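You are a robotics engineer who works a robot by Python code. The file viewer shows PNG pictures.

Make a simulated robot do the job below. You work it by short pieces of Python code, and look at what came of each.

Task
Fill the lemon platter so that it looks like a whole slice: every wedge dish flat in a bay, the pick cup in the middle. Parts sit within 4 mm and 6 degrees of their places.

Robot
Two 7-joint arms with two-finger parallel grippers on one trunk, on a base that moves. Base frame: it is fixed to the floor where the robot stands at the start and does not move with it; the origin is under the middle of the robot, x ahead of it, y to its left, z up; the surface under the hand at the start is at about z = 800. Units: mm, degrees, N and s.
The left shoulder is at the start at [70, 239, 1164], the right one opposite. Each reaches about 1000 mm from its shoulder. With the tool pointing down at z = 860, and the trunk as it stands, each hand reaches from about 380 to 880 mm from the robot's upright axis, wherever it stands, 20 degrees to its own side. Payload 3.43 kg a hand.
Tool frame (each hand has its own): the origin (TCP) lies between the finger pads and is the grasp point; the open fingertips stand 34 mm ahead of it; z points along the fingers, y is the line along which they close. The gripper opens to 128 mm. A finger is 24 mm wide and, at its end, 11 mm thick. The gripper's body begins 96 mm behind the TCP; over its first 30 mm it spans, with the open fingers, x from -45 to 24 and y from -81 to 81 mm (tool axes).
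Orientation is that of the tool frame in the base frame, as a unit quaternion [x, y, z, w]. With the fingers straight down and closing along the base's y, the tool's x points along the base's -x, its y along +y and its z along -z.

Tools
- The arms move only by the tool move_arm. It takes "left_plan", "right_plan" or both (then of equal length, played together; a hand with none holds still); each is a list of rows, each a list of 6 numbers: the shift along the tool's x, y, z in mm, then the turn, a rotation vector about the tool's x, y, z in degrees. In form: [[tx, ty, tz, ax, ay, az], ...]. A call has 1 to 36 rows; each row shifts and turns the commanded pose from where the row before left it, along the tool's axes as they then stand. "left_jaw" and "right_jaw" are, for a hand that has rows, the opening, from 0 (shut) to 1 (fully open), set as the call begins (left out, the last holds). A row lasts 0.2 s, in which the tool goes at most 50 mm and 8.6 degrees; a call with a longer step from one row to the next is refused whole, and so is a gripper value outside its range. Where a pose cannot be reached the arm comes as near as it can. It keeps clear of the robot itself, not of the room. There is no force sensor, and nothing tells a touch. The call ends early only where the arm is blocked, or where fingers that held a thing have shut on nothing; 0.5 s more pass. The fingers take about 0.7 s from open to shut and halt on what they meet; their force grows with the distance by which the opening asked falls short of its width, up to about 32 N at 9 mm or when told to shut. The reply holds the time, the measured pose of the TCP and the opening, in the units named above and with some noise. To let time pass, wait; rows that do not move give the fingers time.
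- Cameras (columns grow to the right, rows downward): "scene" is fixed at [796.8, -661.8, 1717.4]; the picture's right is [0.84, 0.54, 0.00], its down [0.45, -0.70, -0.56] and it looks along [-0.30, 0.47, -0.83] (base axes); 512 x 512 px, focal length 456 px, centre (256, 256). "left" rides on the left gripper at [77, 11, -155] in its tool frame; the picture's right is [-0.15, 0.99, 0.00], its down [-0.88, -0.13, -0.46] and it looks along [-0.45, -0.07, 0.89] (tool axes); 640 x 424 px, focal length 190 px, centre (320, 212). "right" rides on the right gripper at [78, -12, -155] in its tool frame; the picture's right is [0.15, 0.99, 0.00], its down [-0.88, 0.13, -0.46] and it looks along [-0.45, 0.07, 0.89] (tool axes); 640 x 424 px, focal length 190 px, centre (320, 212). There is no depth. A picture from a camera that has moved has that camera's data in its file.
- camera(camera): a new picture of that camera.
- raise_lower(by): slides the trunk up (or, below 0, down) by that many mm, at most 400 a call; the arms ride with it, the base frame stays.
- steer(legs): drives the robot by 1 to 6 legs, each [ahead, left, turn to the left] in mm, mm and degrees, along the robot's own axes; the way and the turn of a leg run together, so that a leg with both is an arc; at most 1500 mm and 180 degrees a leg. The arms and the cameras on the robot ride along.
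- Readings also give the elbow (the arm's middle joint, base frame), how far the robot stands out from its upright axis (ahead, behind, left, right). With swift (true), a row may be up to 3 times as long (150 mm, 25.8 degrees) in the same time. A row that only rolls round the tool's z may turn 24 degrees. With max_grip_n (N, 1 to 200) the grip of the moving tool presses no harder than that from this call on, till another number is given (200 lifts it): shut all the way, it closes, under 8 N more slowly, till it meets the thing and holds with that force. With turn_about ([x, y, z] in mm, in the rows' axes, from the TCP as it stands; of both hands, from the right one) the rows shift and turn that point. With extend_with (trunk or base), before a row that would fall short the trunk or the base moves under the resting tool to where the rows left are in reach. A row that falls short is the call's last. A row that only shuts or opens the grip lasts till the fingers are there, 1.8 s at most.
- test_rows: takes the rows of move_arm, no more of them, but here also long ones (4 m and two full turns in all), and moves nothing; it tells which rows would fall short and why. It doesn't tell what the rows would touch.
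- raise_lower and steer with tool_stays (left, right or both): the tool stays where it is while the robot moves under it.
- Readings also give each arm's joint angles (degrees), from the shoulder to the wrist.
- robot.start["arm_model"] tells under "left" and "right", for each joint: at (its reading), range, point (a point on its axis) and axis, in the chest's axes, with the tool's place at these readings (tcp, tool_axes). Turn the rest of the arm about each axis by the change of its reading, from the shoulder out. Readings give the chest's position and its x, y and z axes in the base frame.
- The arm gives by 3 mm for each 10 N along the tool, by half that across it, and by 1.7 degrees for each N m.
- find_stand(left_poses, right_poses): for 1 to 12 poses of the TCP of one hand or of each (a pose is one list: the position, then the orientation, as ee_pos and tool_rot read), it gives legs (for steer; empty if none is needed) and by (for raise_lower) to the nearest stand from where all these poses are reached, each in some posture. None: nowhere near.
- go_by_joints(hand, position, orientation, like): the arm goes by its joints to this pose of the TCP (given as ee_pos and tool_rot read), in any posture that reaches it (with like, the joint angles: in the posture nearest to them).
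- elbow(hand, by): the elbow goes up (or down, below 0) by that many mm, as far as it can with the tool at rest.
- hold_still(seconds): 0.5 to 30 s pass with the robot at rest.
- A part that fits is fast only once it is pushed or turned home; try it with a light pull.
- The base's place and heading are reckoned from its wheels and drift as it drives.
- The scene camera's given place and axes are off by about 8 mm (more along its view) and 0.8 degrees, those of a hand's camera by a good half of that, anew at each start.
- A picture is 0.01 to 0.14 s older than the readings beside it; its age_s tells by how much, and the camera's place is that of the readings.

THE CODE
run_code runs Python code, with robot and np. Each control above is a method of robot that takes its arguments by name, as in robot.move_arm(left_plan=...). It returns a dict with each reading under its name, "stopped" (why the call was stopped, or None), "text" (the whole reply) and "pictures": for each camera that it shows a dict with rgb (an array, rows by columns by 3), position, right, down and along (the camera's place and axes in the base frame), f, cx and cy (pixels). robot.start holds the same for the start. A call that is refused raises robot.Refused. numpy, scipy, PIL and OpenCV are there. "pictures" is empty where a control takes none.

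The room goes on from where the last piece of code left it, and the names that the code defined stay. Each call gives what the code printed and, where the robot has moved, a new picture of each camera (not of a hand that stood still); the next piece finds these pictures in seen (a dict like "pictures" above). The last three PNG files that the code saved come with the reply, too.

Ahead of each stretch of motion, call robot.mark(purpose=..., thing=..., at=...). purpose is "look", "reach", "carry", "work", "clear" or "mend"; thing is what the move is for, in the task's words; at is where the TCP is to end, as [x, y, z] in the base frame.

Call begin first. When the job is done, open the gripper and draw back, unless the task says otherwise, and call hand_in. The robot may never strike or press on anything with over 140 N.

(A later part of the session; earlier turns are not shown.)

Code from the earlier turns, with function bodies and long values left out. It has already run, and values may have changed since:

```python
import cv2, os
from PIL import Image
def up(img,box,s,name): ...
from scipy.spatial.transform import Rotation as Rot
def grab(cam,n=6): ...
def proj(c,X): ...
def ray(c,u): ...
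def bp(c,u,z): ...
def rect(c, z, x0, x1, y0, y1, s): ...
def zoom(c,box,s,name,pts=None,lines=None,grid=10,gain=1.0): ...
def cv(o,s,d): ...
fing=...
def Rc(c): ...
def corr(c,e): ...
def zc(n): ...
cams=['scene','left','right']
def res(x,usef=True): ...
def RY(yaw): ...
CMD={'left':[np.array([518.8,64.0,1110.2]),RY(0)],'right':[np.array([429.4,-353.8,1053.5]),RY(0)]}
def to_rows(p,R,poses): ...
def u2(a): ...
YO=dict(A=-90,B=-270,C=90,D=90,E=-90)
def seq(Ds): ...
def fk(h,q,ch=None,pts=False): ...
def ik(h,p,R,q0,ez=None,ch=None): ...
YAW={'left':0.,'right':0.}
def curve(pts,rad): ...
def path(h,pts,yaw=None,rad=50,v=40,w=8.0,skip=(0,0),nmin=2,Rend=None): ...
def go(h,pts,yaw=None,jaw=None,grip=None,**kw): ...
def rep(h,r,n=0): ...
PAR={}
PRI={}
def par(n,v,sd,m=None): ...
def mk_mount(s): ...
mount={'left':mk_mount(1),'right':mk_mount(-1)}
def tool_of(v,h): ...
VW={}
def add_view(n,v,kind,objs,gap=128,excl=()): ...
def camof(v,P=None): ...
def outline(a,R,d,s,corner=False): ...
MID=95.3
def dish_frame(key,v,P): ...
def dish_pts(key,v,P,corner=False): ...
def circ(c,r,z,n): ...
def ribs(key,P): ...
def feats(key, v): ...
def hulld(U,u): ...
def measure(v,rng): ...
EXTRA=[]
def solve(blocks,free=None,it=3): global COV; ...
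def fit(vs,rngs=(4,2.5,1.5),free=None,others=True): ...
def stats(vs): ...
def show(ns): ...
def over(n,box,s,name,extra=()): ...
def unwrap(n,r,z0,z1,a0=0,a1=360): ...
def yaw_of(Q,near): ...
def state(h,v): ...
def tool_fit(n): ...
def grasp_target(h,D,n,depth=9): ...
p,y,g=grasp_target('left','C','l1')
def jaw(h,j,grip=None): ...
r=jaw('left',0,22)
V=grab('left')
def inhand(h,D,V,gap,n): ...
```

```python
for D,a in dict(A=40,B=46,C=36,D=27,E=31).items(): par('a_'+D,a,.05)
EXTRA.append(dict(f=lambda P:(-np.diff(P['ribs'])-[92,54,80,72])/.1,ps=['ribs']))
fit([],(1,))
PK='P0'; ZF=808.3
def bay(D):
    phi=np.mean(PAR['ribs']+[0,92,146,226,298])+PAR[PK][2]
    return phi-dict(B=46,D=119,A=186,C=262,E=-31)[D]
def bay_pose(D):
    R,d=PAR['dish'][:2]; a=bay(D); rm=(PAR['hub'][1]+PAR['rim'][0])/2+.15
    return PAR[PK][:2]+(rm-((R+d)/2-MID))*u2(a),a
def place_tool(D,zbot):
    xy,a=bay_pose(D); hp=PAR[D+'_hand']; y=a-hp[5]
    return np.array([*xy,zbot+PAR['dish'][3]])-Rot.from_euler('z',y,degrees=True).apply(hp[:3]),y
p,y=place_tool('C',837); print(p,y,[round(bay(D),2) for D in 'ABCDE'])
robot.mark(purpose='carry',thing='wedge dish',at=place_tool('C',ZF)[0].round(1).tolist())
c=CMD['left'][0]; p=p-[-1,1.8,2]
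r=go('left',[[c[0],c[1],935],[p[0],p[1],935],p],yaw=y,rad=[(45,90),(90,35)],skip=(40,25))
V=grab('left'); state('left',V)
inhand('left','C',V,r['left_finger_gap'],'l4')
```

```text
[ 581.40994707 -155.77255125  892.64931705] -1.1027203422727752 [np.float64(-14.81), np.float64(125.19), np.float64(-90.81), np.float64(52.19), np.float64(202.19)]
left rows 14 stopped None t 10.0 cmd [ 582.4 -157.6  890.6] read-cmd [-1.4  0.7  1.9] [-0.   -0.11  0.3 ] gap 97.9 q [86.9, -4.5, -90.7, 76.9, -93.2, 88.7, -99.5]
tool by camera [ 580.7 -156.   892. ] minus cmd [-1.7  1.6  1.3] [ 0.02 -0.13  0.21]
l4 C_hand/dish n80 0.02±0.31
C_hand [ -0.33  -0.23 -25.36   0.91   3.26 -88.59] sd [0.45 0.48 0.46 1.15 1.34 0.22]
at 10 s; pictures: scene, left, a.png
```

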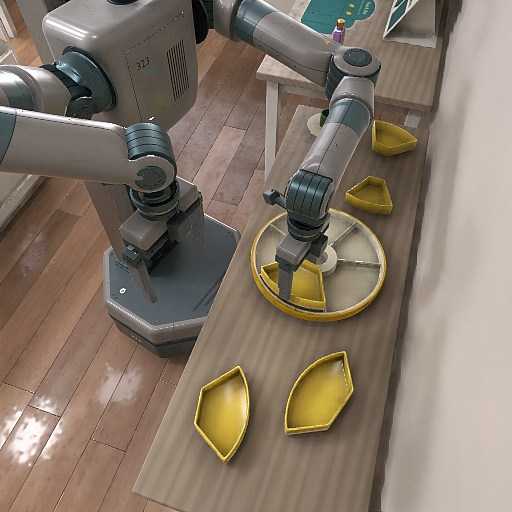

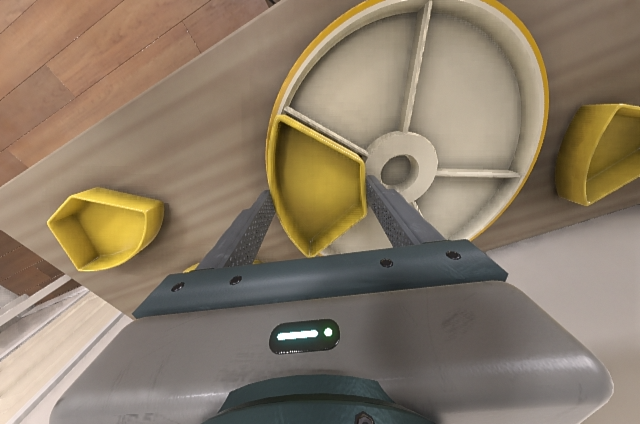

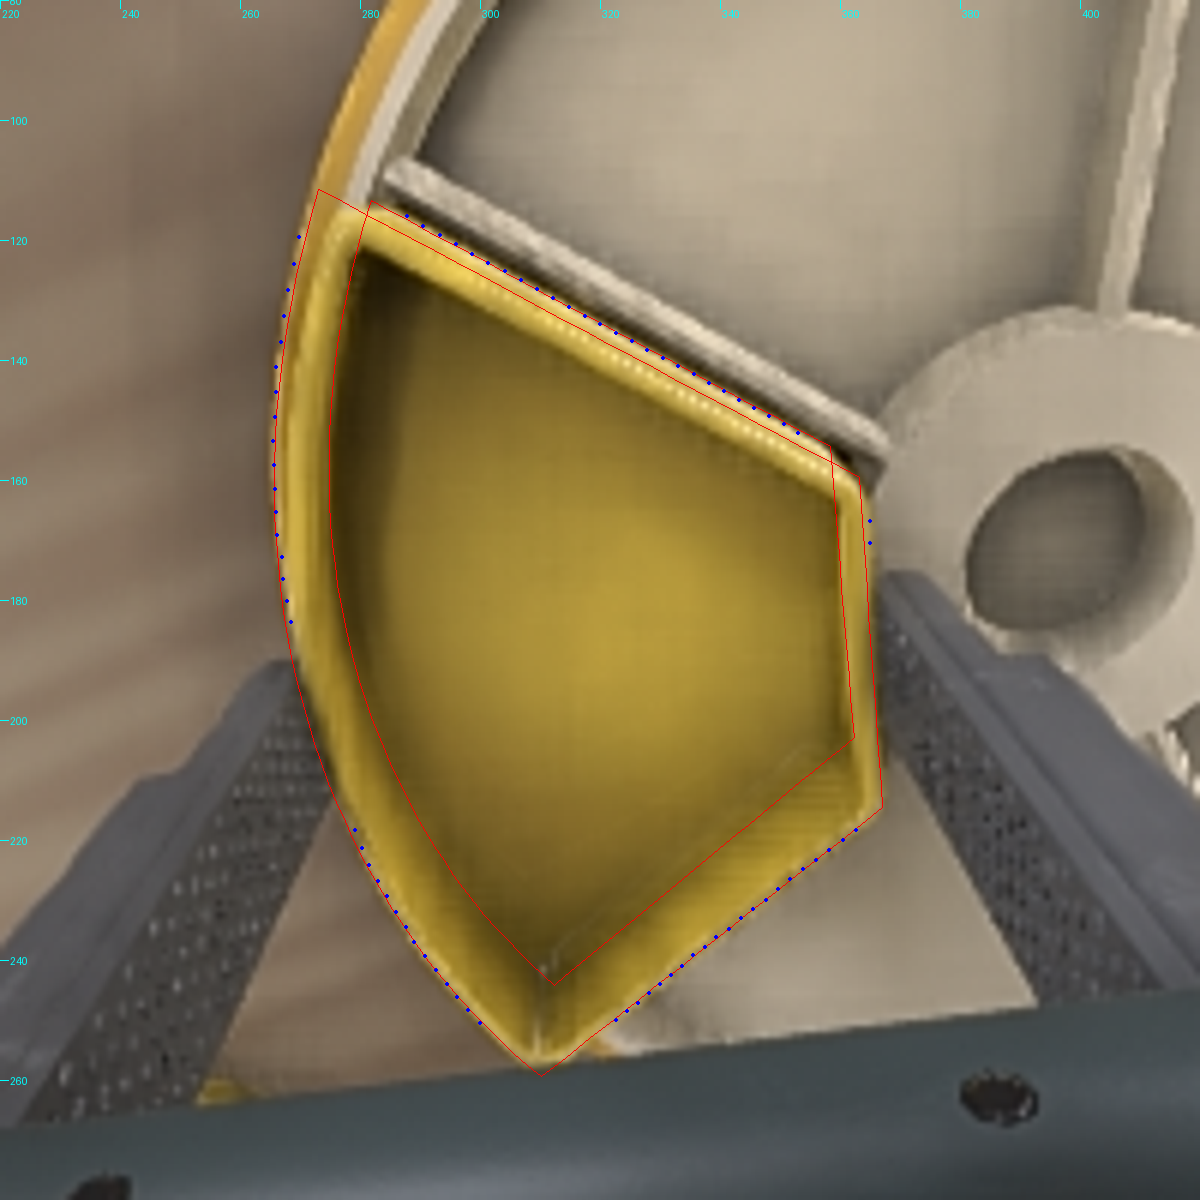

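```python
par('C_hand',[0.68,1.18,-25.84,0.,0.,-89.7],[.4,.3,.4,.3,.3,.15])
add_view('l4',V,'left',['C_hand','P0','A_t','D_t'],gap=98,excl=[[(255,108),(278,108),(272,180),(255,180)]])
fit(['l4'],(3,2,1.5)); stats(['l4']); show(['e_left','C_hand','P0','ribs','hub','rim','ring','z_rib','z_t','dish','v_l4'])
def place_cmd(h,D,n,zbot):
    t,Q=tool_fit(n); hp=PAR[D+'_hand']; Q2=Q@np.diag([-1,1,-1.])
    b=t+Q2@(hp[:3]-[0,0,PAR['dish'][3]]); dd=Q2@[*u2(hp[5]),0]; a0=np.degrees(np.arctan2(dd[1],dd[0]))
    xy,a=bay_pose(D); d=np.array([*xy,zbot])-b; da=(a-a0+180)%360-180
    print('dish bottom',b.round(1),'to go',d.round(1),round(da,2))
    return CMD[h][0]+d,YAW[h]+da
p,y=place_cmd('left','C','l4',ZF)
c=camof(VW['l4'])
over('l4',(250,0,560,270),4,'a.png',extra=[(proj(c,circ(PAR['P0'],PAR['rim'][0],ZF,100)[0]),(0,255,0)),(proj(c,circ(PAR['P0'],PAR['hub'][0],ZF,100)[0]),(0,255,0))])
zoom(V,(350,60,560,240),6,'b.png')
```

```text
l4 C_hand/dish n65 0.00±0.18 P0/ring n63 -0.54±0.80 P0/hole n23 0.04±0.45 P0/hub n29 0.20±0.40 P0/rim n47 -0.38±0.76 P0/ribs n64 -0.58±1.05 A_t/dish n113 0.01±0.19 D_t/dish n63 -0.41±0.61
e_left [ 0.55  2.87 -0.5  -0.43  0.25  0.14] sd [0.32 0.38 0.56 0.06 0.05 0.07]
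C_hand [  0.86   1.12 -25.83   0.09  -0.03 -89.59] sd [0.3  0.27 0.37 0.28 0.28 0.12]
P0 [583.35 -59.68  -0.  ] sd [0.3  0.29 0.  ]
ribs [ 171.03   79.04   24.94  -55.21 -127.36] sd [0.11 0.11 0.12 0.12 0.12]
hub [ 22.06  44.04 829.45] sd [0.11 0.15 0.55]
rim [146.97 828.63] sd [0.18 0.54]
ring [151.26 828.33] sd [0.18 0.53]
z_rib [827.09] sd [0.57]
z_t [830.48] sd [0.47]
dish [145.79  47.47   4.23  30.25   0.7 ] sd [0.37 0.36 0.21 0.17 0.1 ]
v_l4 [-0.54  0.06  0.18 -0.07  0.08 -0.  ] sd [0.3  0.29 0.25 0.05 0.04 0.04]
dish bottom [ 582.  -155.1  835.9] to go [ -0.5   1.1 -27.6] -0.66
at 10 s; pictures: a.png, b.png
```

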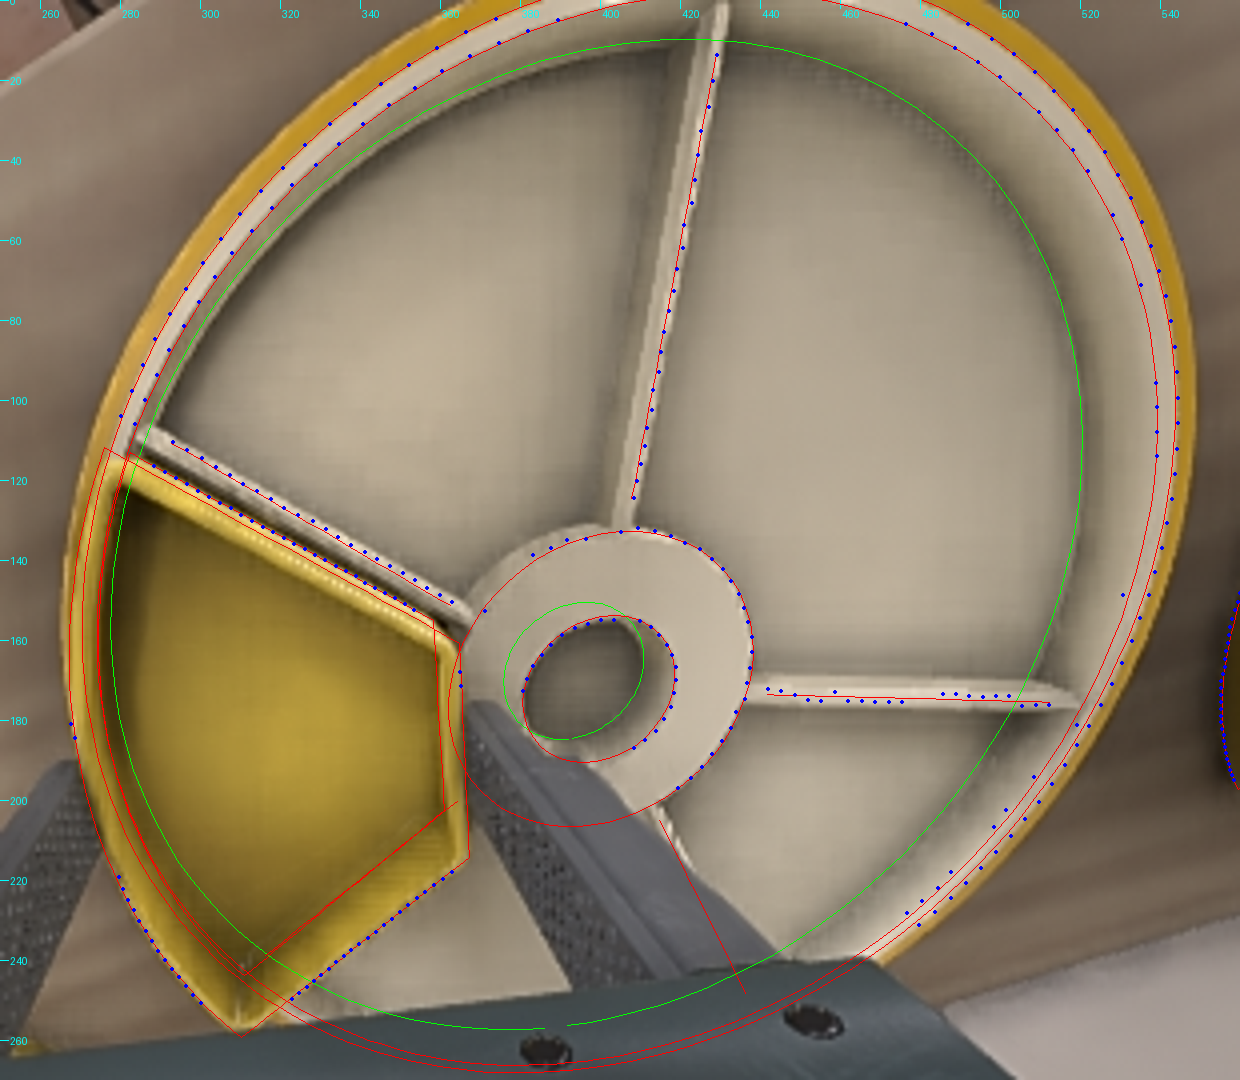

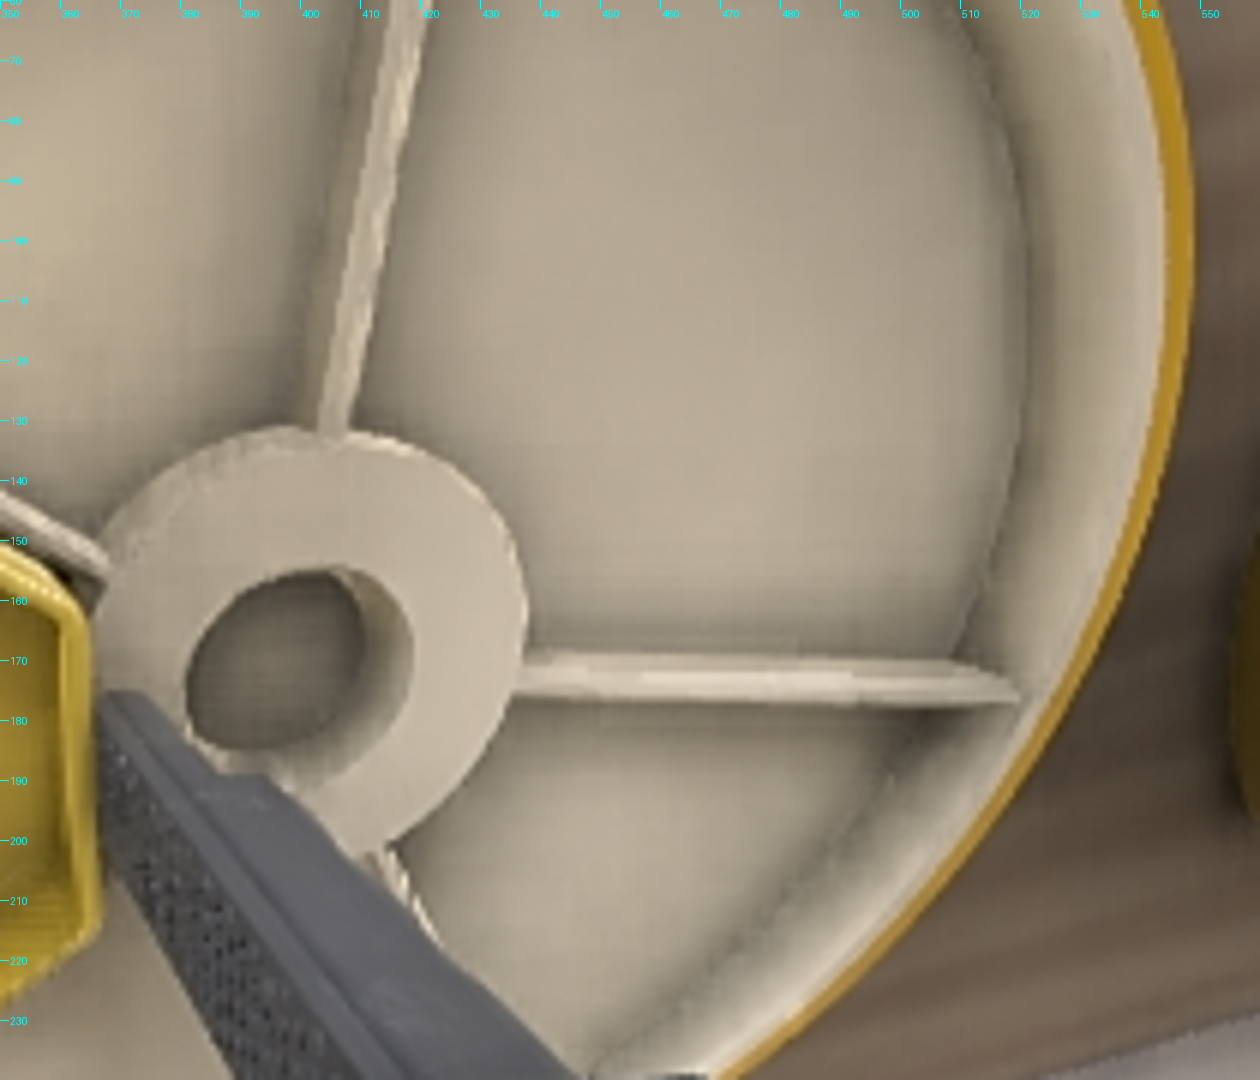

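```python
VSD=np.array([1.5,1.5,1.5,.2,.2,.2])
for n,v in VW.items():
    if v['kind']!='scene': PRI['v_'+n]=(np.zeros(6),VSD)
fit(list(VW),(3,2,2,1.5,1.5)); stats(VW); show(['e_left','e_right','e_scene','C_hand','P0','ribs','hub','rim','ring','z_rib','z_t','dish','tip']+['v_'+n for n in VW])
p,y=place_cmd('left','C','l4',ZF)
for b in VW['l4']['blocks']: print(b['name'],(b['f'](PAR)*b['sg']).round(1))
c=camof(VW['l4'])
over('l4',(250,0,640,270),4,'a.png',extra=[(proj(c,circ(PAR['P0'],PAR['rim'][0],ZF,100)[0]),(0,255,0)),(proj(c,circ(PAR['P0'],PAR['hub'][0],ZF,100)[0]),(0,255,0))])
```

```text
s0 A_t/dish n112 -0.00±0.19 B_t/dish n113 -0.00±0.18 C_t/dish n106 0.13±0.19 D_t/dish n110 0.12±0.19 E_t/dish n110 0.00±0.18 P0/ring n150 0.13±0.37 P0/hole n36 -0.12±0.19 P0/hub n56 -0.00±0.28 P0/rim n141 -0.00±0.20 P0/ribs n110 0.25±0.56 S/stand n36 -0.00±0.19
l0 A_t/dish n114 0.00±0.18 B_t/dish n36 -0.13±0.19 C_t/dish n114 -0.13±0.19 D_t/dish n89 -0.13±0.37 E_t/dish n110 0.25±0.36 P0/ring n132 0.13±0.19 P0/hole n36 0.00±0.18 P0/hub n51 -0.12±0.37 P0/rim n113 0.12±0.19 P0/ribs n87 0.13±0.37 S/stand n53 -0.01±0.19
r0 A_t/dish n74 0.06±0.18 B_t/dish n32 0.00±0.01 C_t/dish n110 0.12±0.19 D_t/dish n110 -0.12±0.18 E_t/dish n95 -0.12±0.19 P0/ring n93 0.12±0.19 P0/hole n10 0.06±0.18 P0/hub n22 0.12±0.64 P0/rim n89 0.24±0.37 P0/ribs n51 0.13±0.19 S/stand n17 -0.02±0.21
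l1 C_t/dish n110 -0.00±0.18 D_t/dish n44 0.01±0.18 E_t/dish n34 0.06±0.17 S/stand n18 -0.00±0.18
l2 C_t/dish n102 -0.00±0.19 D_t/dish n40 -0.00±0.19 E_t/dish n11 -0.00±0.19 S/stand n6 0.01±0.01
l4 C_hand/dish n65 -0.00±0.18 P0/ring n63 -0.50±0.74 P0/hole n23 0.01±0.54 P0/hub n29 0.23±0.39 P0/rim n48 -0.30±0.78 P0/ribs n64 -0.50±0.92 A_t/dish n113 0.00±0.18 D_t/dish n63 -0.48±0.71
e_left [ 0.72  2.76 -0.02 -0.44  0.18  0.22] sd [0.52 0.51 0.83 0.11 0.11 0.12]
e_right [ 7.2  -1.28  2.34 -0.01  0.07  0.18] sd [0.72 0.72 0.98 0.18 0.17 0.16]
e_scene [ 7.46 -0.41 15.19  0.87 -0.42 -0.4 ] sd [1.72 1.16 2.48 0.06 0.09 0.1 ]
C_hand [  0.72   1.09 -25.86   0.06  -0.03 -89.64] sd [0.37 0.29 0.38 0.28 0.28 0.13]
P0 [583.53 -59.61  -0.  ] sd [0.45 0.51 0.  ]
ribs [ 170.94   78.94   24.83  -55.32 -127.48] sd [0.14 0.14 0.15 0.15 0.15]
hub [ 22.07  44.09 828.96] sd [0.12 0.18 0.6 ]
rim [147.13 828.14] sd [0.36 0.59]
ring [151.44 827.82] sd [0.36 0.59]
z_rib [826.56] sd [0.63]
z_t [830.17] sd [0.52]
dish [145.93  47.66   4.34  30.3    0.65] sd [0.57 0.48 0.27 0.19 0.11]
tip [11.14 33.87] sd [0.24 0.61]
v_s0 [ 0. -0.  0.  0. -0. -0.] sd [0. 0. 0. 0. 0. 0.]
v_l0 [ 0.96 -0.64 -1.18 -0.   -0.02 -0.06] sd [0.66 0.82 0.82 0.12 0.1  0.1 ]
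v_r0 [ 0.9  -0.9   0.42  0.05  0.01 -0.08] sd [0.98 0.86 1.09 0.17 0.17 0.16]
v_l1 [ 1.01  0.52  0.15 -0.02  0.01  0.02] sd [0.8  0.82 0.73 0.12 0.11 0.1 ]
v_l2 [ 0.77 -0.29 -0.57  0.2   0.01  0.11] sd [0.77 0.81 0.68 0.12 0.11 0.11]
v_l4 [-0.95 -0.48 -0.3  -0.19  0.16  0.03] sd [0.66 0.61 0.66 0.12 0.1  0.1 ]
dish bottom [ 581.6 -155.2  836.1] to go [ -0.1   1.3 -27.8] -0.73
('l4', 'C_hand', 'dish') [-0.4 -0.   0.7  0.2  0.1  0.2  0.1  0.1  0.1 -0.1 -0.1  0.   0.  -0.2 -0.2 -0.4 -0.3 -0.1 -0.3 -0.1 -0.  -0.   0.1  0.1  0.1  0.1  0.1 -0.  -0.  -0.   0.1
  0.2  0.1  0.   0.  -0.2 -0.2  0.2  0.1 -0.  -0.1 -0.1 -0.  -0.  -0.  -0.3 -0.1 -0.1 -0.  -0.1 -0.   0.1  0.1  0.1  0.1  0.1  0.1 -0.   0.1  0.1  0.1 -0.
 -0.  -0.  -0. ]
('l4', 'P0', 'ring') [-1.2 -1.4 -1.4 -1.4 -1.4 -1.4 -1.4 -1.4 -1.4 -1.4 -1.4 -1.2 -1.2 -1.2 -1.4 -1.1 -1.2 -1.2 -1.2 -1.1 -1.1 -1.1 -1.1 -1.  -0.9 -0.7 -0.6 -0.7 -0.6 -0.5 -0.5
 -0.4 -0.4 -0.2 -0.3 -0.  -0.   0.1  0.1  0.2  0.2  0.2  0.5  0.5  0.2 -0.  -0.  -0.  -0.  -0.  -0.1 -0.3 -0.1 -0.1 -0.3 -0.3 -0.3 -0.3 -0.3 -0.5 -0.5 -0.4
 -0.5]
('l4', 'P0', 'hole') [-0.4 -0.2 -0.7 -0.5 -0.8 -0.3 -0.1 -0.3  0.1  0.1  0.4  0.1 -0.   1.1  1.   0.9  0.6  0.4  0.5  0.4  0.   0.  -0.2]
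('l4', 'P0', 'hub') [ 0.   0.1  0.3  0.4  0.2  0.2  0.7 -0.3  0.5  0.6  0.2  0.4  0.6  0.5  0.2  0.2 -0.   0.1 -0.3  0.1 -0.3 -0.5 -1.   0.1  0.2 -1.  -0.9 -1.4  0.5]
('l4', 'P0', 'rim') [ 0.2  0.7  0.5  0.5  0.9  1.4  0.7  1.3  0.7 -1.3 -0.1  0.2  0.  -0.1 -0.6  0.  -0.2 -0.3 -0.3 -0.3 -0.2 -0.2 -0.1 -0.2  0.  -0.2 -0.1 -0.3 -0.4 -0.3 -0.5
 -0.6 -0.5 -0.6 -0.5 -0.6 -0.6 -0.8 -0.6 -0.5 -0.8 -0.8 -0.9 -0.6 -1.  -0.9 -1.  -1.3]
('l4', 'P0', 'ribs') [-0.5 -0.2 -0.5 -0.7 -0.2 -0.7  0.  -0.6 -0.1  0.  -0.2 -0.4 -0.2 -0.6  0.1 -0.6 -0.5 -0.1  0.5 -0.5 -0.2  0.   1.4  1.   0.  -1.1 -1.2  1.  -1.1 -1.1 -1.1
 -1.1 -1.1  1.4  1.3  1.   0.9  1.   1.1 -1.2 -1.1 -0.9 -0.9 -1.  -1.  -1.  -0.8 -0.8 -0.8 -0.8 -0.8 -0.5 -0.5 -0.9 -0.3 -0.3 -0.5 -0.3 -0.4 -0.3 -0.5 -0.5
 -0.5 -0.3]
('l4', 'A_t', 'dish') [ 0.1  0.1 -0.  -0.  -0.  -0.  -0.  -0.  -0.  -0.  -0.  -0.  -0.  -0.  -0.  -0.  -0.  -0.  -0.  -0.1 -0.1 -0.1 -0.1 -0.1 -0.1 -0.3 -0.1 -0.  -0.  -0.  -0.1
 -0.   0.1  0.1  0.1  0.1  0.1  0.1  0.1  0.2  0.1  0.1  0.2  0.2  0.2  0.2  0.2  0.2  0.1 -0.   0.2  0.2  0.1  0.2  0.1  0.1  0.2  0.2  0.4  0.4  0.4  0.5
  0.4  0.5 -0.5 -0.4 -0.3 -0.3 -0.4 -0.4 -0.3 -0.3 -0.1 -0.1 -0.1 -0.1 -0.1 -0.  -0.  -0.1 -0.1 -0.1 -0.1  0.   0.   0.   0.3  0.  -0.1  0.   0.   0.   0.
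  0.   0.   0.1  0.   0.1  0.1  0.   0.   0.   0.   0.   0.1  0.1  0.   0.   0.1  0.   0.  -0.1  0.1]
('l4', 'D_t', 'dish') [ 0.4  0.2  0.1 -0.  -0.9 -0.6 -0.6 -0.6 -0.6 -0.5 -0.5 -0.5 -0.6 -0.6 -0.6 -0.4 -0.5 -0.5 -0.5 -0.3 -0.4 -0.6 -0.6 -0.6 -0.6 -0.6 -0.5 -0.6 -0.6 -0.8 -0.6
 -0.4 -0.4 -0.5 -0.5 -0.5 -0.4 -0.5 -0.6 -0.6 -0.5 -0.4 -0.5 -0.3 -0.1 -0.4 -0.5 -0.5 -0.4 -0.3 -0.3 -0.3 -0.4 -0.3 -0.  -0.  -0.  -0.  -0.  -0.1 -0.1 -0.1
  0. ]
at 10 s; pictures: a.png
```

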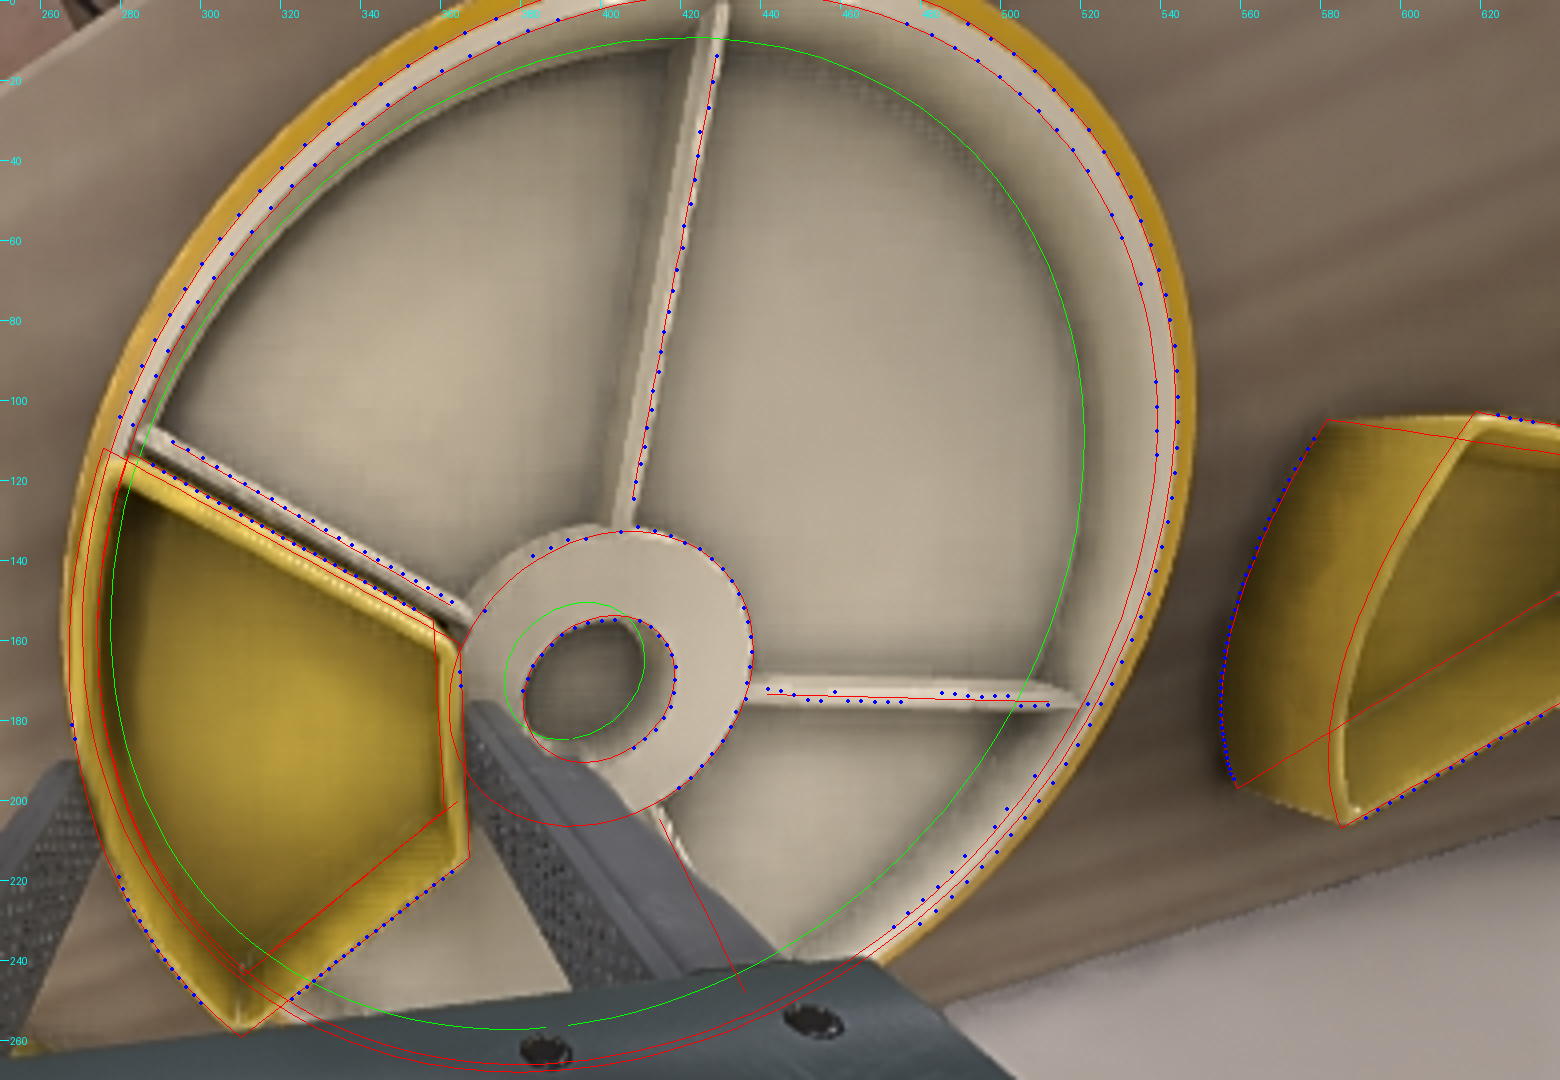

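```python
par('ring',[151.4,829,826],20); par('ribw',[1.7,827.5],[.6,5])
def ring_pts(key,v,P):
    X,Tn=circ(P[key],P['ring'][0],P['ring'][1],150)
    n=np.c_[Tn[:,1],-Tn[:,0]]; c0=np.round(PAR[key][:2]/3)*3 if False else np.array(PRI[key][0][:2])
    near=((v['position'][:2]-(c0+151*n))*n).sum(1)>0
    X[near,2]=P['ring'][2]; return X,Tn
def ribedge(key,v,P):
    X=[];Tn=[]
    for a,a0 in zip(P['ribs']+P[key][2],PRI['ribs'][0]+PRI[key][0][2]):
        u=u2(a);n=u2(a+90); s=-np.sign((v['position'][:2]-PRI[key][0][:2])@u2(a0+90)); r=np.linspace(52,138,22)[:,None]
        X.append(np.c_[P[key][:2]+r*u+s*n*P['ribw'][0],np.full(22,P['ribw'][1])]);Tn.append(np.tile([*(-s*u),0],(22,1)))
    return np.concatenate(X),np.concatenate(Tn)
_feats=feats
def feats(key,v):
    F=_feats(key,v)
    if key[0]=='P':
        F[0]=('ring',lambda P:ring_pts(key,v,P),[key,'ring'],'y',1,None)
        F[4]=('ribs',lambda P:ribedge(key,v,P),[key,'ribs','ribw'],'l',-1,None)
    return F
fit(list(VW),(3,2,2,1.5,1.5)); stats(VW); show(['e_left','e_right','e_scene','C_hand','P0','ribs','hub','rim','ring','ribw','z_t','dish','tip']+['v_'+n for n in VW])
p,y=place_cmd('left','C','l4',ZF)
c=camof(VW['l4'])
over('l4',(250,0,640,270),4,'a.png',extra=[(proj(c,circ(PAR['P0'],PAR['rim'][0],ZF,100)[0]),(0,255,0)),(proj(c,circ(PAR['P0'],PAR['hub'][0],ZF,100)[0]),(0,255,0))])
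```

```text
s0 A_t/dish n112 0.00±0.18 B_t/dish n113 0.00±0.18 C_t/dish n106 0.13±0.19 D_t/dish n110 0.13±0.19 E_t/dish n110 -0.00±0.18 P0/ring n150 0.13±0.37 P0/hole n36 -0.01±0.20 P0/hub n56 0.00±0.19 P0/rim n140 0.00±0.19 P0/ribs n97 -0.12±0.36 S/stand n36 -0.00±0.19
l0 A_t/dish n114 0.00±0.18 B_t/dish n36 -0.13±0.19 C_t/dish n114 -0.13±0.36 D_t/dish n89 -0.12±0.37 E_t/dish n110 0.25±0.36 P0/ring n132 0.13±0.19 P0/hole n36 -0.01±0.17 P0/hub n51 0.00±0.37 P0/rim n113 0.12±0.19 P0/ribs n87 -0.01±0.19 S/stand n53 -0.01±0.19
r0 A_t/dish n74 0.12±0.18 B_t/dish n32 0.00±0.01 C_t/dish n110 0.12±0.19 D_t/dish n110 -0.12±0.19 E_t/dish n95 -0.00±0.19 P0/ring n93 0.13±0.19 P0/hole n10 0.05±0.20 P0/hub n22 0.13±0.65 P0/rim n89 0.25±0.37 P0/ribs n50 0.00±0.18 S/stand n17 -0.00±0.19
l1 C_t/dish n110 0.00±0.18 D_t/dish n44 0.00±0.18 E_t/dish n34 0.06±0.17 S/stand n18 -0.00±0.18
l2 C_t/dish n102 -0.00±0.19 D_t/dish n40 0.00±0.19 E_t/dish n11 0.00±0.16 S/stand n6 0.00±0.00
l4 C_hand/dish n65 -0.00±0.18 P0/ring n63 -0.37±0.54 P0/hole n23 -0.14±0.59 P0/hub n32 0.06±0.56 P0/rim n46 -0.31±0.55 P0/ribs n62 -0.01±0.32 A_t/dish n113 -0.01±0.18 D_t/dish n63 -0.26±0.54
e_left [ 0.82  3.03 -0.15 -0.39  0.15  0.22] sd [0.52 0.51 0.83 0.11 0.11 0.12]
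e_right [ 7.12 -1.32  2.24 -0.04  0.09  0.19] sd [0.72 0.72 0.98 0.18 0.17 0.16]
e_scene [ 6.75 -0.36 14.41  0.86 -0.39 -0.39] sd [1.73 1.17 2.48 0.06 0.09 0.1 ]
C_hand [  0.7    1.14 -25.89   0.05  -0.01 -89.64] sd [0.37 0.29 0.38 0.28 0.28 0.13]
P0 [583.65 -60.11  -0.  ] sd [0.45 0.51 0.  ]
ribs [ 171.15   79.05   25.02  -55.   -127.03] sd [0.14 0.14 0.15 0.15 0.15]
hub [ 22.16  44.26 829.36] sd [0.13 0.18 0.6 ]
rim [147.21 828.6 ] sd [0.36 0.59]
ring [151.24 828.77 827.12] sd [0.38 0.6  0.83]
ribw [  1.99 827.87] sd [0.23 0.79]
z_t [830.28] sd [0.52]
dish [145.97  47.6    4.31  30.33   0.63] sd [0.57 0.48 0.27 0.19 0.11]
tip [11.14 33.79] sd [0.24 0.61]
v_s0 [ 0. -0.  0.  0. -0. -0.] sd [0. 0. 0. 0. 0. 0.]
v_l0 [ 0.27 -0.37 -1.32 -0.03  0.02 -0.04] sd [0.66 0.82 0.82 0.12 0.1  0.1 ]
v_r0 [ 0.56 -1.08  0.34  0.05 -0.01 -0.08] sd [0.98 0.86 1.09 0.17 0.17 0.16]
v_l1 [ 1.01  0.78  0.16 -0.04  0.01  0.01] sd [0.8  0.81 0.73 0.12 0.11 0.1 ]
v_l2 [ 0.73 -0.07 -0.54  0.18  0.    0.1 ] sd [0.77 0.81 0.68 0.12 0.11 0.11]
v_l4 [-0.59 -0.43 -0.27 -0.15  0.09  0.03] sd [0.66 0.61 0.66 0.12 0.1  0.1 ]
dish bottom [ 581.5 -155.   836. ] to go [  0.5   0.5 -27.7] -0.44
at 10 s; pictures: a.png
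```

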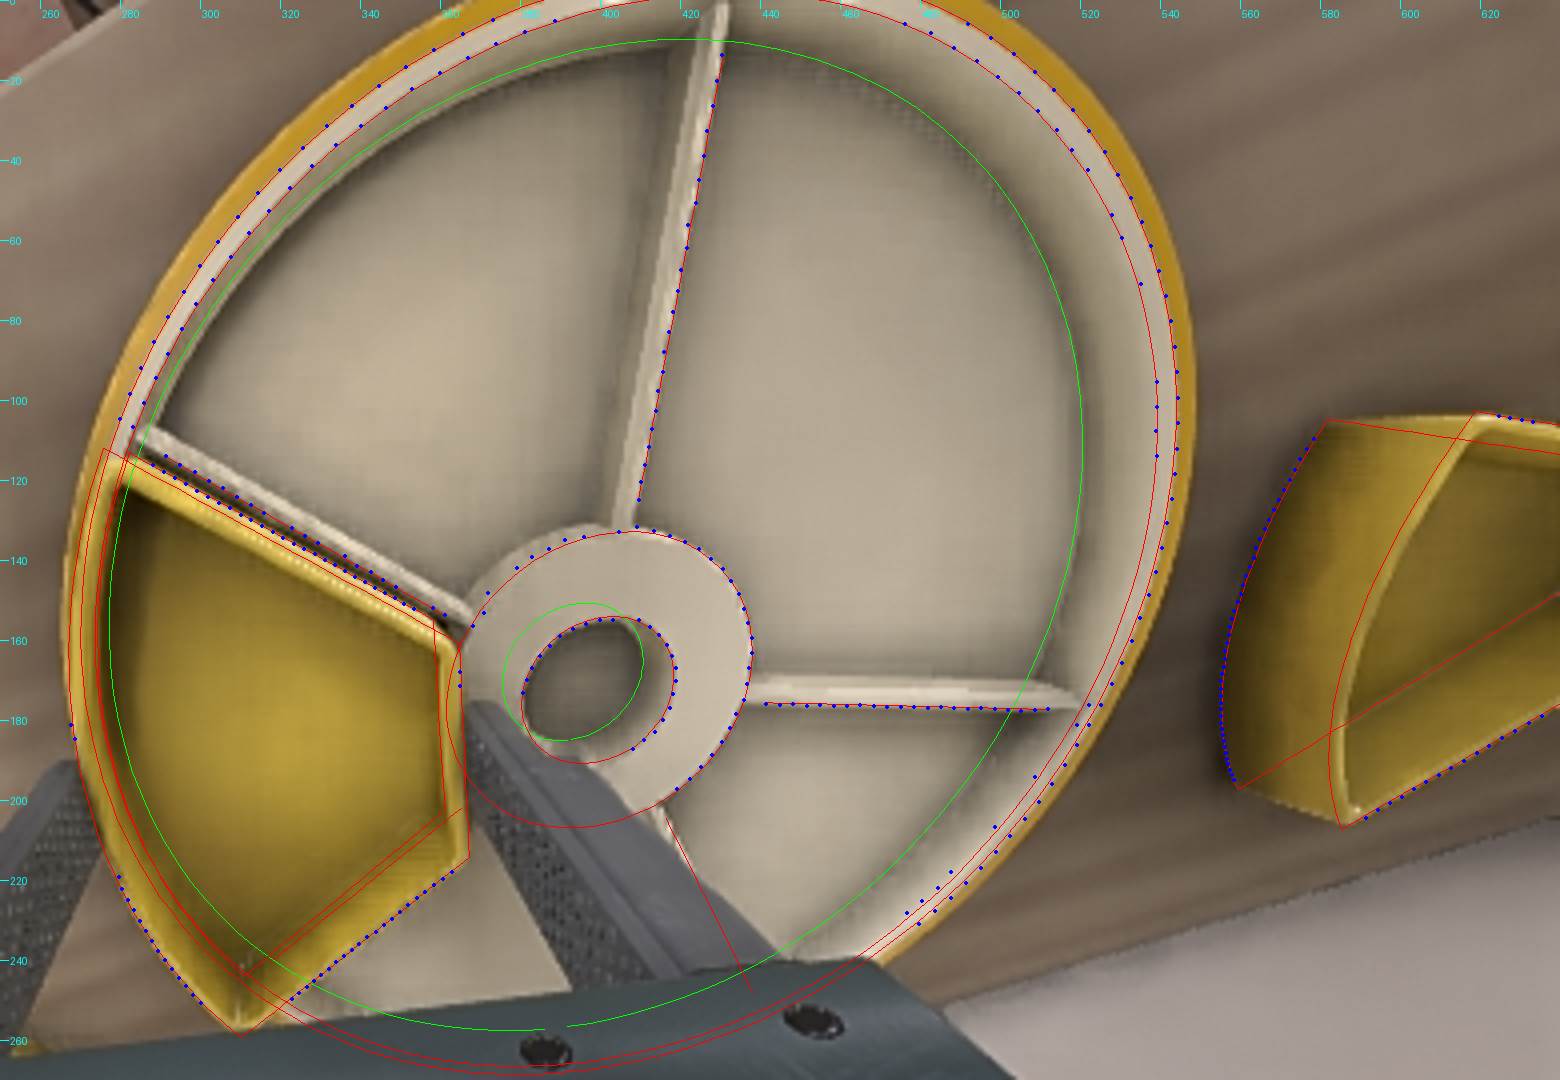

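```python
RM={h:Rc(mount[h]) for h in mount}
def toolP(v,P):
    h=v['kind'];e=P['e_'+h];c=camof(v,P)
    Rm=RM[h]@cv2.Rodrigues(np.radians(e[3:]))[0]; pm=mount[h]['position']+RM[h]@e[:3]
    R=np.stack([c['right'],c['down'],c['along']],1)@Rm.T
    return c['position']-R@pm,R
def dish_frame(key,v,P):
    p=P[key]
    if len(p)==3:
        return np.array([p[0],p[1],P['z_'+key.split('_')[1]][0]]),cv2.Rodrigues(np.radians([0,0,p[2]]))[0]
    R=cv2.Rodrigues(np.radians([0,0,p[5]]))[0]@cv2.Rodrigues(np.radians([p[3],p[4],0]))[0]
    if 'hand' in key:
        t,Q=toolP(v,P); Q=Q@np.diag([-1,1,-1.]); return t+Q@p[:3],Q@R
    return p[:3],R
fit(list(VW),(2,2,1.5,1.5)); stats(VW); show(['e_left','e_right','e_scene','C_hand','P0','ribs','hub','rim','ring','ribw','z_t','dish','tip']+['v_'+n for n in VW])
p,y=place_cmd('left','C','l4',ZF)
c=camof(VW['l4'])
over('l4',(250,0,640,270),4,'a.png',extra=[(proj(c,circ(PAR['P0'],PAR['rim'][0],ZF,100)[0]),(0,255,0)),(proj(c,circ(PAR['P0'],PAR['hub'][0],ZF,100)[0]),(0,255,0))])
Image.fromarray(np.concatenate([unwrap('l4',r,795,835) for r in (PAR['rim'][0],PAR['hub'][0])])).save('b.png')
```

```text
s0 A_t/dish n112 0.00±0.19 B_t/dish n113 -0.00±0.17 C_t/dish n106 0.13±0.19 D_t/dish n110 0.12±0.18 E_t/dish n110 -0.00±0.18 P0/ring n150 0.12±0.37 P0/hole n36 -0.01±0.20 P0/hub n56 0.06±0.28 P0/rim n140 0.00±0.19 P0/ribs n97 -0.12±0.36 S/stand n36 -0.00±0.20
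l0 A_t/dish n114 0.00±0.18 B_t/dish n36 -0.13±0.19 C_t/dish n114 -0.13±0.28 D_t/dish n89 -0.12±0.37 E_t/dish n110 0.25±0.36 P0/ring n132 0.12±0.20 P0/hole n36 0.06±0.18 P0/hub n51 0.00±0.37 P0/rim n113 0.12±0.19 P0/ribs n87 -0.01±0.20 S/stand n53 -0.01±0.19
r0 A_t/dish n74 0.12±0.18 B_t/dish n32 0.00±0.01 C_t/dish n110 0.12±0.18 D_t/dish n110 -0.12±0.19 E_t/dish n95 -0.13±0.19 P0/ring n93 0.12±0.19 P0/hole n10 0.06±0.19 P0/hub n22 0.12±0.65 P0/rim n89 0.24±0.37 P0/ribs n50 0.00±0.18 S/stand n17 0.01±0.18
l1 C_t/dish n110 -0.00±0.18 D_t/dish n44 0.01±0.18 E_t/dish n34 0.06±0.17 S/stand n18 0.01±0.17
l2 C_t/dish n102 -0.00±0.19 D_t/dish n40 -0.01±0.18 E_t/dish n11 -0.00±0.16 S/stand n6 0.05±0.10
l4 C_hand/dish n65 0.00±0.18 P0/ring n63 -0.37±0.55 P0/hole n23 -0.13±0.57 P0/hub n32 0.06±0.55 P0/rim n46 -0.36±0.54 P0/ribs n62 -0.01±0.32 A_t/dish n113 -0.01±0.18 D_t/dish n63 -0.26±0.39
e_left [ 0.77  3.14 -0.34 -0.38  0.15  0.24] sd [0.5  0.5  0.61 0.11 0.11 0.12]
e_right [ 7.05 -1.28  2.17 -0.04  0.1   0.19] sd [0.74 0.73 0.97 0.18 0.18 0.16]
e_scene [ 6.64 -0.02 14.21  0.87 -0.39 -0.4 ] sd [2.04 1.41 2.55 0.06 0.1  0.11]
C_hand [  0.68   1.19 -25.92   0.03  -0.   -89.64] sd [0.3  0.27 0.38 0.28 0.28 0.13]
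P0 [583.74 -60.33  -0.  ] sd [0.82 0.8  0.  ]
ribs [ 171.16   79.05   25.03  -54.99 -127.03] sd [0.15 0.15 0.15 0.16 0.16]
hub [ 22.17  44.25 829.39] sd [0.13 0.18 0.93]
rim [147.23 828.6 ] sd [0.37 0.92]
ring [151.25 828.79 827.11] sd [0.39 0.93 1.09]
ribw [  1.99 827.87] sd [0.23 1.05]
z_t [830.3] sd [0.89]
dish [145.82  47.44   4.22  30.32   0.62] sd [0.41 0.36 0.22 0.18 0.11]
tip [11.14 33.69] sd [0.24 0.57]
v_s0 [ 0. -0.  0.  0. -0. -0.] sd [0. 0. 0. 0. 0. 0.]
v_l0 [ 0.1  -0.32 -1.15 -0.03  0.02 -0.06] sd [0.78 0.91 0.78 0.12 0.1  0.1 ]
v_r0 [ 0.32 -1.06  0.35  0.05 -0.02 -0.08] sd [1.13 1.04 1.12 0.17 0.17 0.16]
v_l1 [ 1.    0.84  0.39 -0.05  0.01 -0.01] sd [0.88 0.9  0.73 0.12 0.11 0.1 ]
v_l2 [ 0.7  -0.01 -0.28  0.17  0.01  0.09] sd [0.86 0.91 0.71 0.12 0.11 0.1 ]
v_l4 [-0.79 -0.42 -0.06 -0.16  0.09  0.01] sd [0.83 0.84 0.78 0.12 0.1  0.1 ]
dish bottom [ 581.6 -155.2  835.8] to go [  0.5   0.3 -27.5] -0.46
at 10 s; pictures: a.png, b.png
```

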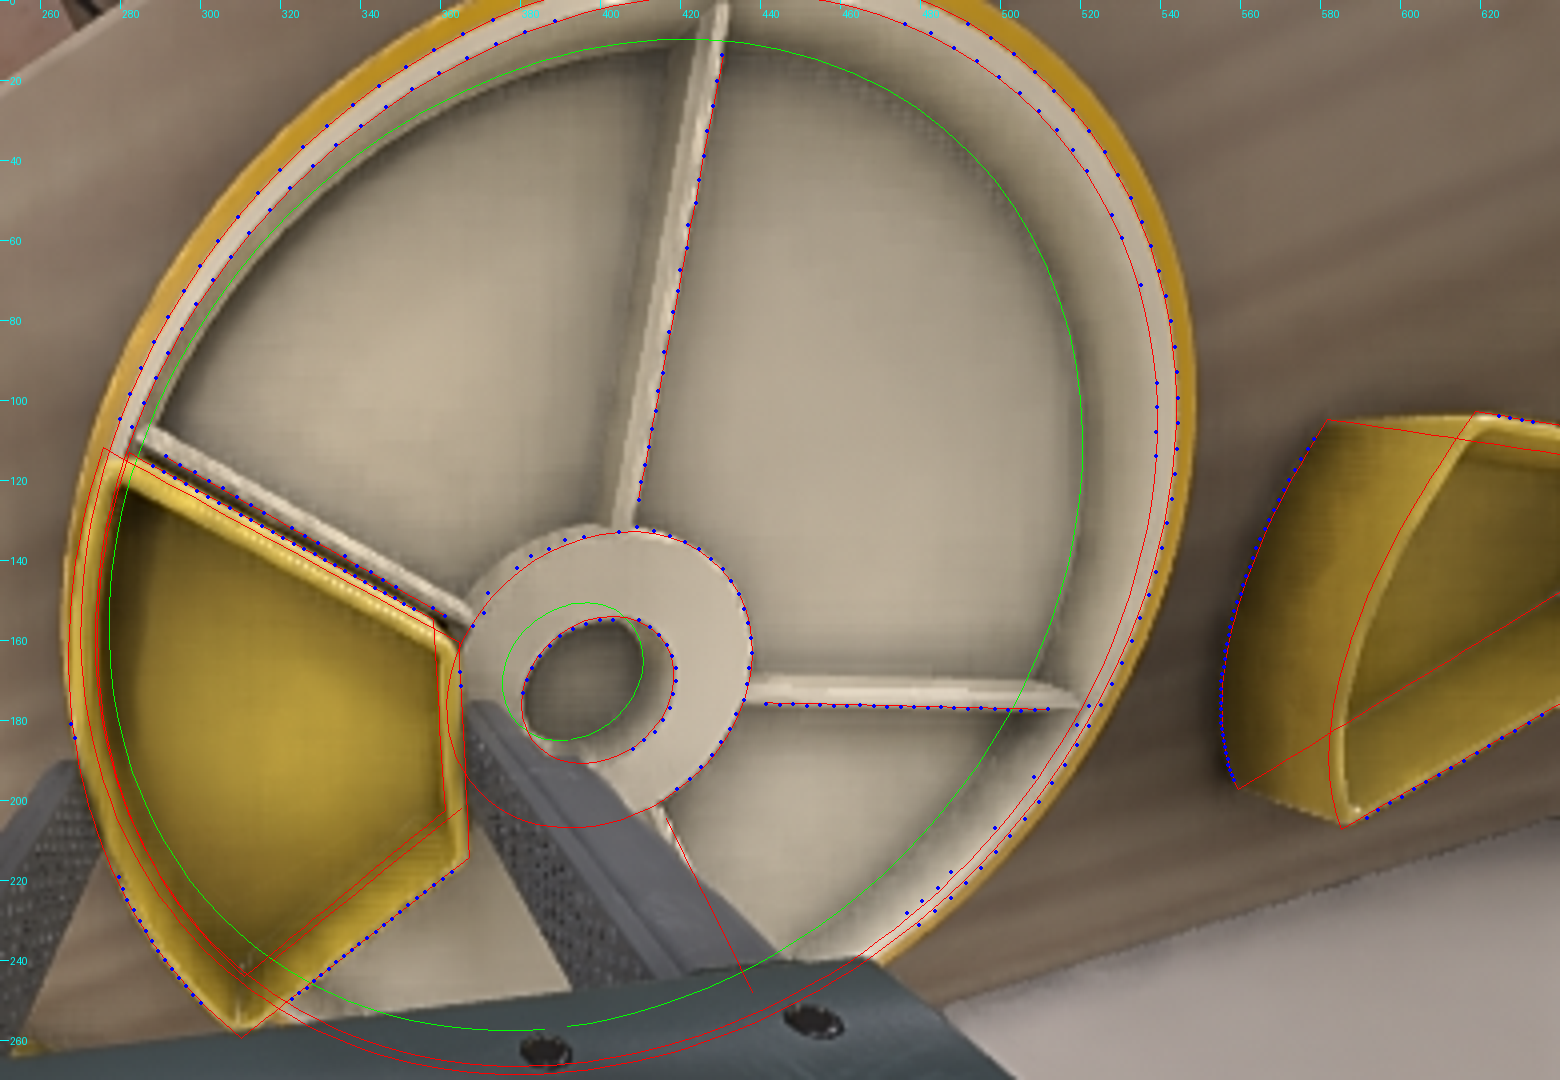

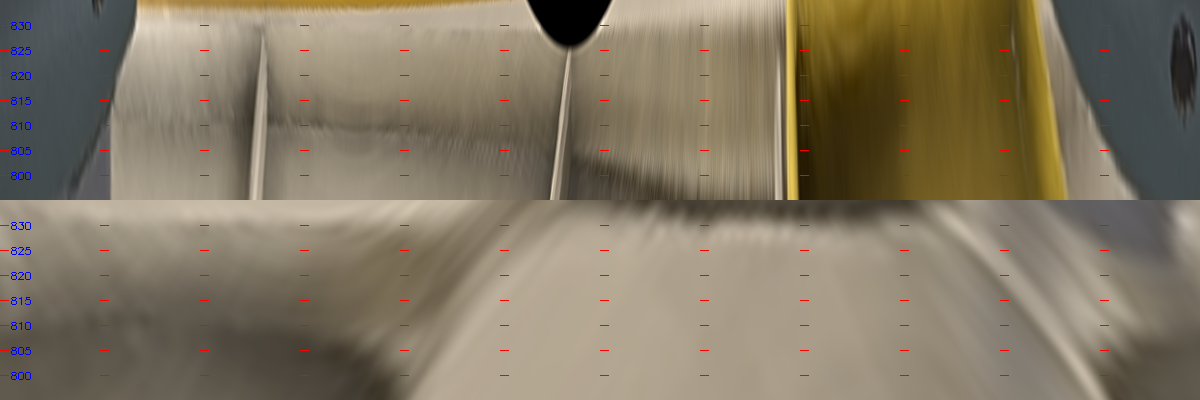

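```python
def proj(c,X):
    d=np.asarray(X,float)-c['position']; z=d@c['along']; x=(d@c['right'])/z; y=(d@c['down'])/z
    k=c.get('k')
    if k is None: return np.stack([c['cx']+c['f']*x,c['cy']+c['f']*y],-1)
    r2=np.minimum(x*x+y*y,5); s=c['f']*(1+.01*k[0]+.01*k[1]*r2)
    return np.stack([c['cx']+k[2]+s*x,c['cy']+k[3]+s*y],-1)
_camof=camof
def camof(v,P=None):
    P=P or PAR; c=_camof(v,P); c['k']=P['k_'+v['kind']]; return c
for c in cams: par('k_'+c,np.zeros(4),[1,1,2,2])
_measure=measure
def measure(v,rng):
    o=_measure(v,rng)
    for b in o: b['ps'].append('k_'+v['kind'])
    return o
for i,h in enumerate(('left','right')):
    def f(P,h=h):
        w,z=P['tip']; c=corr(mount[h],P['e_'+h]); c['k']=P['k_'+h]
        return ((proj(c,[[w,-64,z],[-w,-64,z],[w,64,z],[-w,64,z]])-fing[h])/.6).ravel()
    EXTRA[i]=dict(f=f,ps=['tip','e_'+h,'k_'+h])
fit(list(VW),(2,2,2,1.5,1.5)); stats(VW); show(['e_left','e_right','e_scene','k_left','k_right','k_scene','C_hand','P0','ribs','hub','rim','ring','ribw','z_t','dish','tip']+['v_'+n for n in VW])
p,y=place_cmd('left','C','l4',ZF)
c=camof(VW['l4'])
over('l4',(250,0,640,270),4,'a.png',extra=[(proj(c,circ(PAR['P0'],PAR['rim'][0],ZF,100)[0]),(0,255,0)),(proj(c,circ(PAR['P0'],PAR['hub'][0],ZF,100)[0]),(0,255,0))])
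Image.fromarray(np.concatenate([unwrap('l4',r,795,835) for r in (PAR['rim'][0],PAR['hub'][0])])).save('b.png')
```

```text
s0 A_t/dish n112 -0.01±0.18 B_t/dish n113 -0.01±0.18 C_t/dish n106 0.12±0.18 D_t/dish n110 0.13±0.19 E_t/dish n110 -0.01±0.17 P0/ring n150 0.12±0.36 P0/hole n36 -0.01±0.18 P0/hub n57 0.00±0.19 P0/rim n140 -0.00±0.36 P0/ribs n97 -0.13±0.37 S/stand n36 -0.01±0.18
l0 A_t/dish n114 0.00±0.18 B_t/dish n36 -0.13±0.19 C_t/dish n114 -0.12±0.20 D_t/dish n88 -0.00±0.37 E_t/dish n110 0.24±0.36 P0/ring n132 0.12±0.37 P0/hole n36 -0.00±0.18 P0/hub n51 -0.00±0.19 P0/rim n113 0.13±0.19 P0/ribs n87 0.00±0.20 S/stand n53 0.00±0.18
r0 A_t/dish n74 0.12±0.18 B_t/dish n32 0.01±0.17 C_t/dish n110 0.13±0.19 D_t/dish n110 -0.12±0.18 E_t/dish n95 -0.12±0.19 P0/ring n93 0.12±0.19 P0/hole n10 0.06±0.18 P0/hub n22 0.00±0.55 P0/rim n89 0.13±0.37 P0/ribs n50 -0.01±0.19 S/stand n17 -0.00±0.21
l1 C_t/dish n110 -0.00±0.18 D_t/dish n44 0.01±0.17 E_t/dish n34 -0.00±0.16 S/stand n18 0.01±0.17
l2 C_t/dish n102 0.00±0.18 D_t/dish n40 -0.01±0.18 E_t/dish n11 0.00±0.08 S/stand n6 0.00±0.15
l4 C_hand/dish n64 -0.00±0.18 P0/ring n63 -0.38±0.56 P0/hole n23 -0.02±0.23 P0/hub n31 0.23±0.71 P0/rim n45 -0.12±0.37 P0/ribs n62 -0.01±0.28 A_t/dish n112 -0.06±0.18 D_t/dish n63 -0.24±0.36
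e_left [ 1.16  3.11  2.23 -0.18  0.17  0.2 ] sd [0.58 0.59 1.02 0.15 0.11 0.12]
e_right [ 7.11 -0.77  0.97 -0.21  0.13  0.19] sd [1.2  0.91 1.6  0.22 0.21 0.16]
e_scene [ 6.19  0.1  11.48  1.   -0.25 -0.39] sd [2.32 1.92 5.79 0.18 0.18 0.11]
k_left [-1.21 -0.23  0.44 -0.72] sd [0.38 0.05 0.29 0.51]
k_right [ 0.32 -0.05  0.14  1.  ] sd [0.55 0.12 0.96 0.8 ]
k_scene [ 0.2  -0.62  1.12 -0.71] sd [0.56 0.54 1.36 1.49]
C_hand [  0.72   1.2  -25.96   0.06  -0.01 -89.65] sd [0.3  0.28 0.38 0.28 0.28 0.13]
P0 [583.47 -60.24  -0.  ] sd [0.86 0.86 0.  ]
ribs [ 171.21   79.09   25.05  -54.98 -127.  ] sd [0.16 0.15 0.16 0.16 0.16]
hub [ 22.15  44.16 829.74] sd [0.13 0.19 0.97]
rim [147.25 829.25] sd [0.42 0.97]
ring [151.2  829.59 827.27] sd [0.45 0.97 1.14]
ribw [  2.03 828.34] sd [0.23 1.09]
z_t [831.33] sd [0.93]
dish [145.85  47.47   4.23  30.59   0.57] sd [0.44 0.37 0.23 0.22 0.11]
tip [11.15 33.57] sd [0.24 0.57]
v_s0 [ 0.  0.  0.  0. -0. -0.] sd [0. 0. 0. 0. 0. 0.]
v_l0 [-0.02 -1.02  1.19 -0.1   0.11 -0.01] sd [0.83 0.93 1.06 0.12 0.1  0.1 ]
v_r0 [ 0.26 -0.98 -0.63  0.01 -0.02 -0.08] sd [1.22 1.08 1.23 0.17 0.17 0.16]
v_l1 [ 0.84  1.06 -0.01 -0.03 -0.   -0.07] sd [0.89 0.9  0.75 0.13 0.11 0.11]
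v_l2 [ 0.59  0.03 -1.42  0.16 -0.06  0.03] sd [0.87 0.91 0.79 0.12 0.11 0.11]
v_l4 [-0.72 -0.14  0.2  -0.06  0.07  0.05] sd [0.89 0.86 0.81 0.12 0.1  0.1 ]
dish bottom [ 581.7 -155.2  835.3] to go [  0.3   0.5 -27. ] -0.37
at 10 s; pictures: a.png, b.png
```

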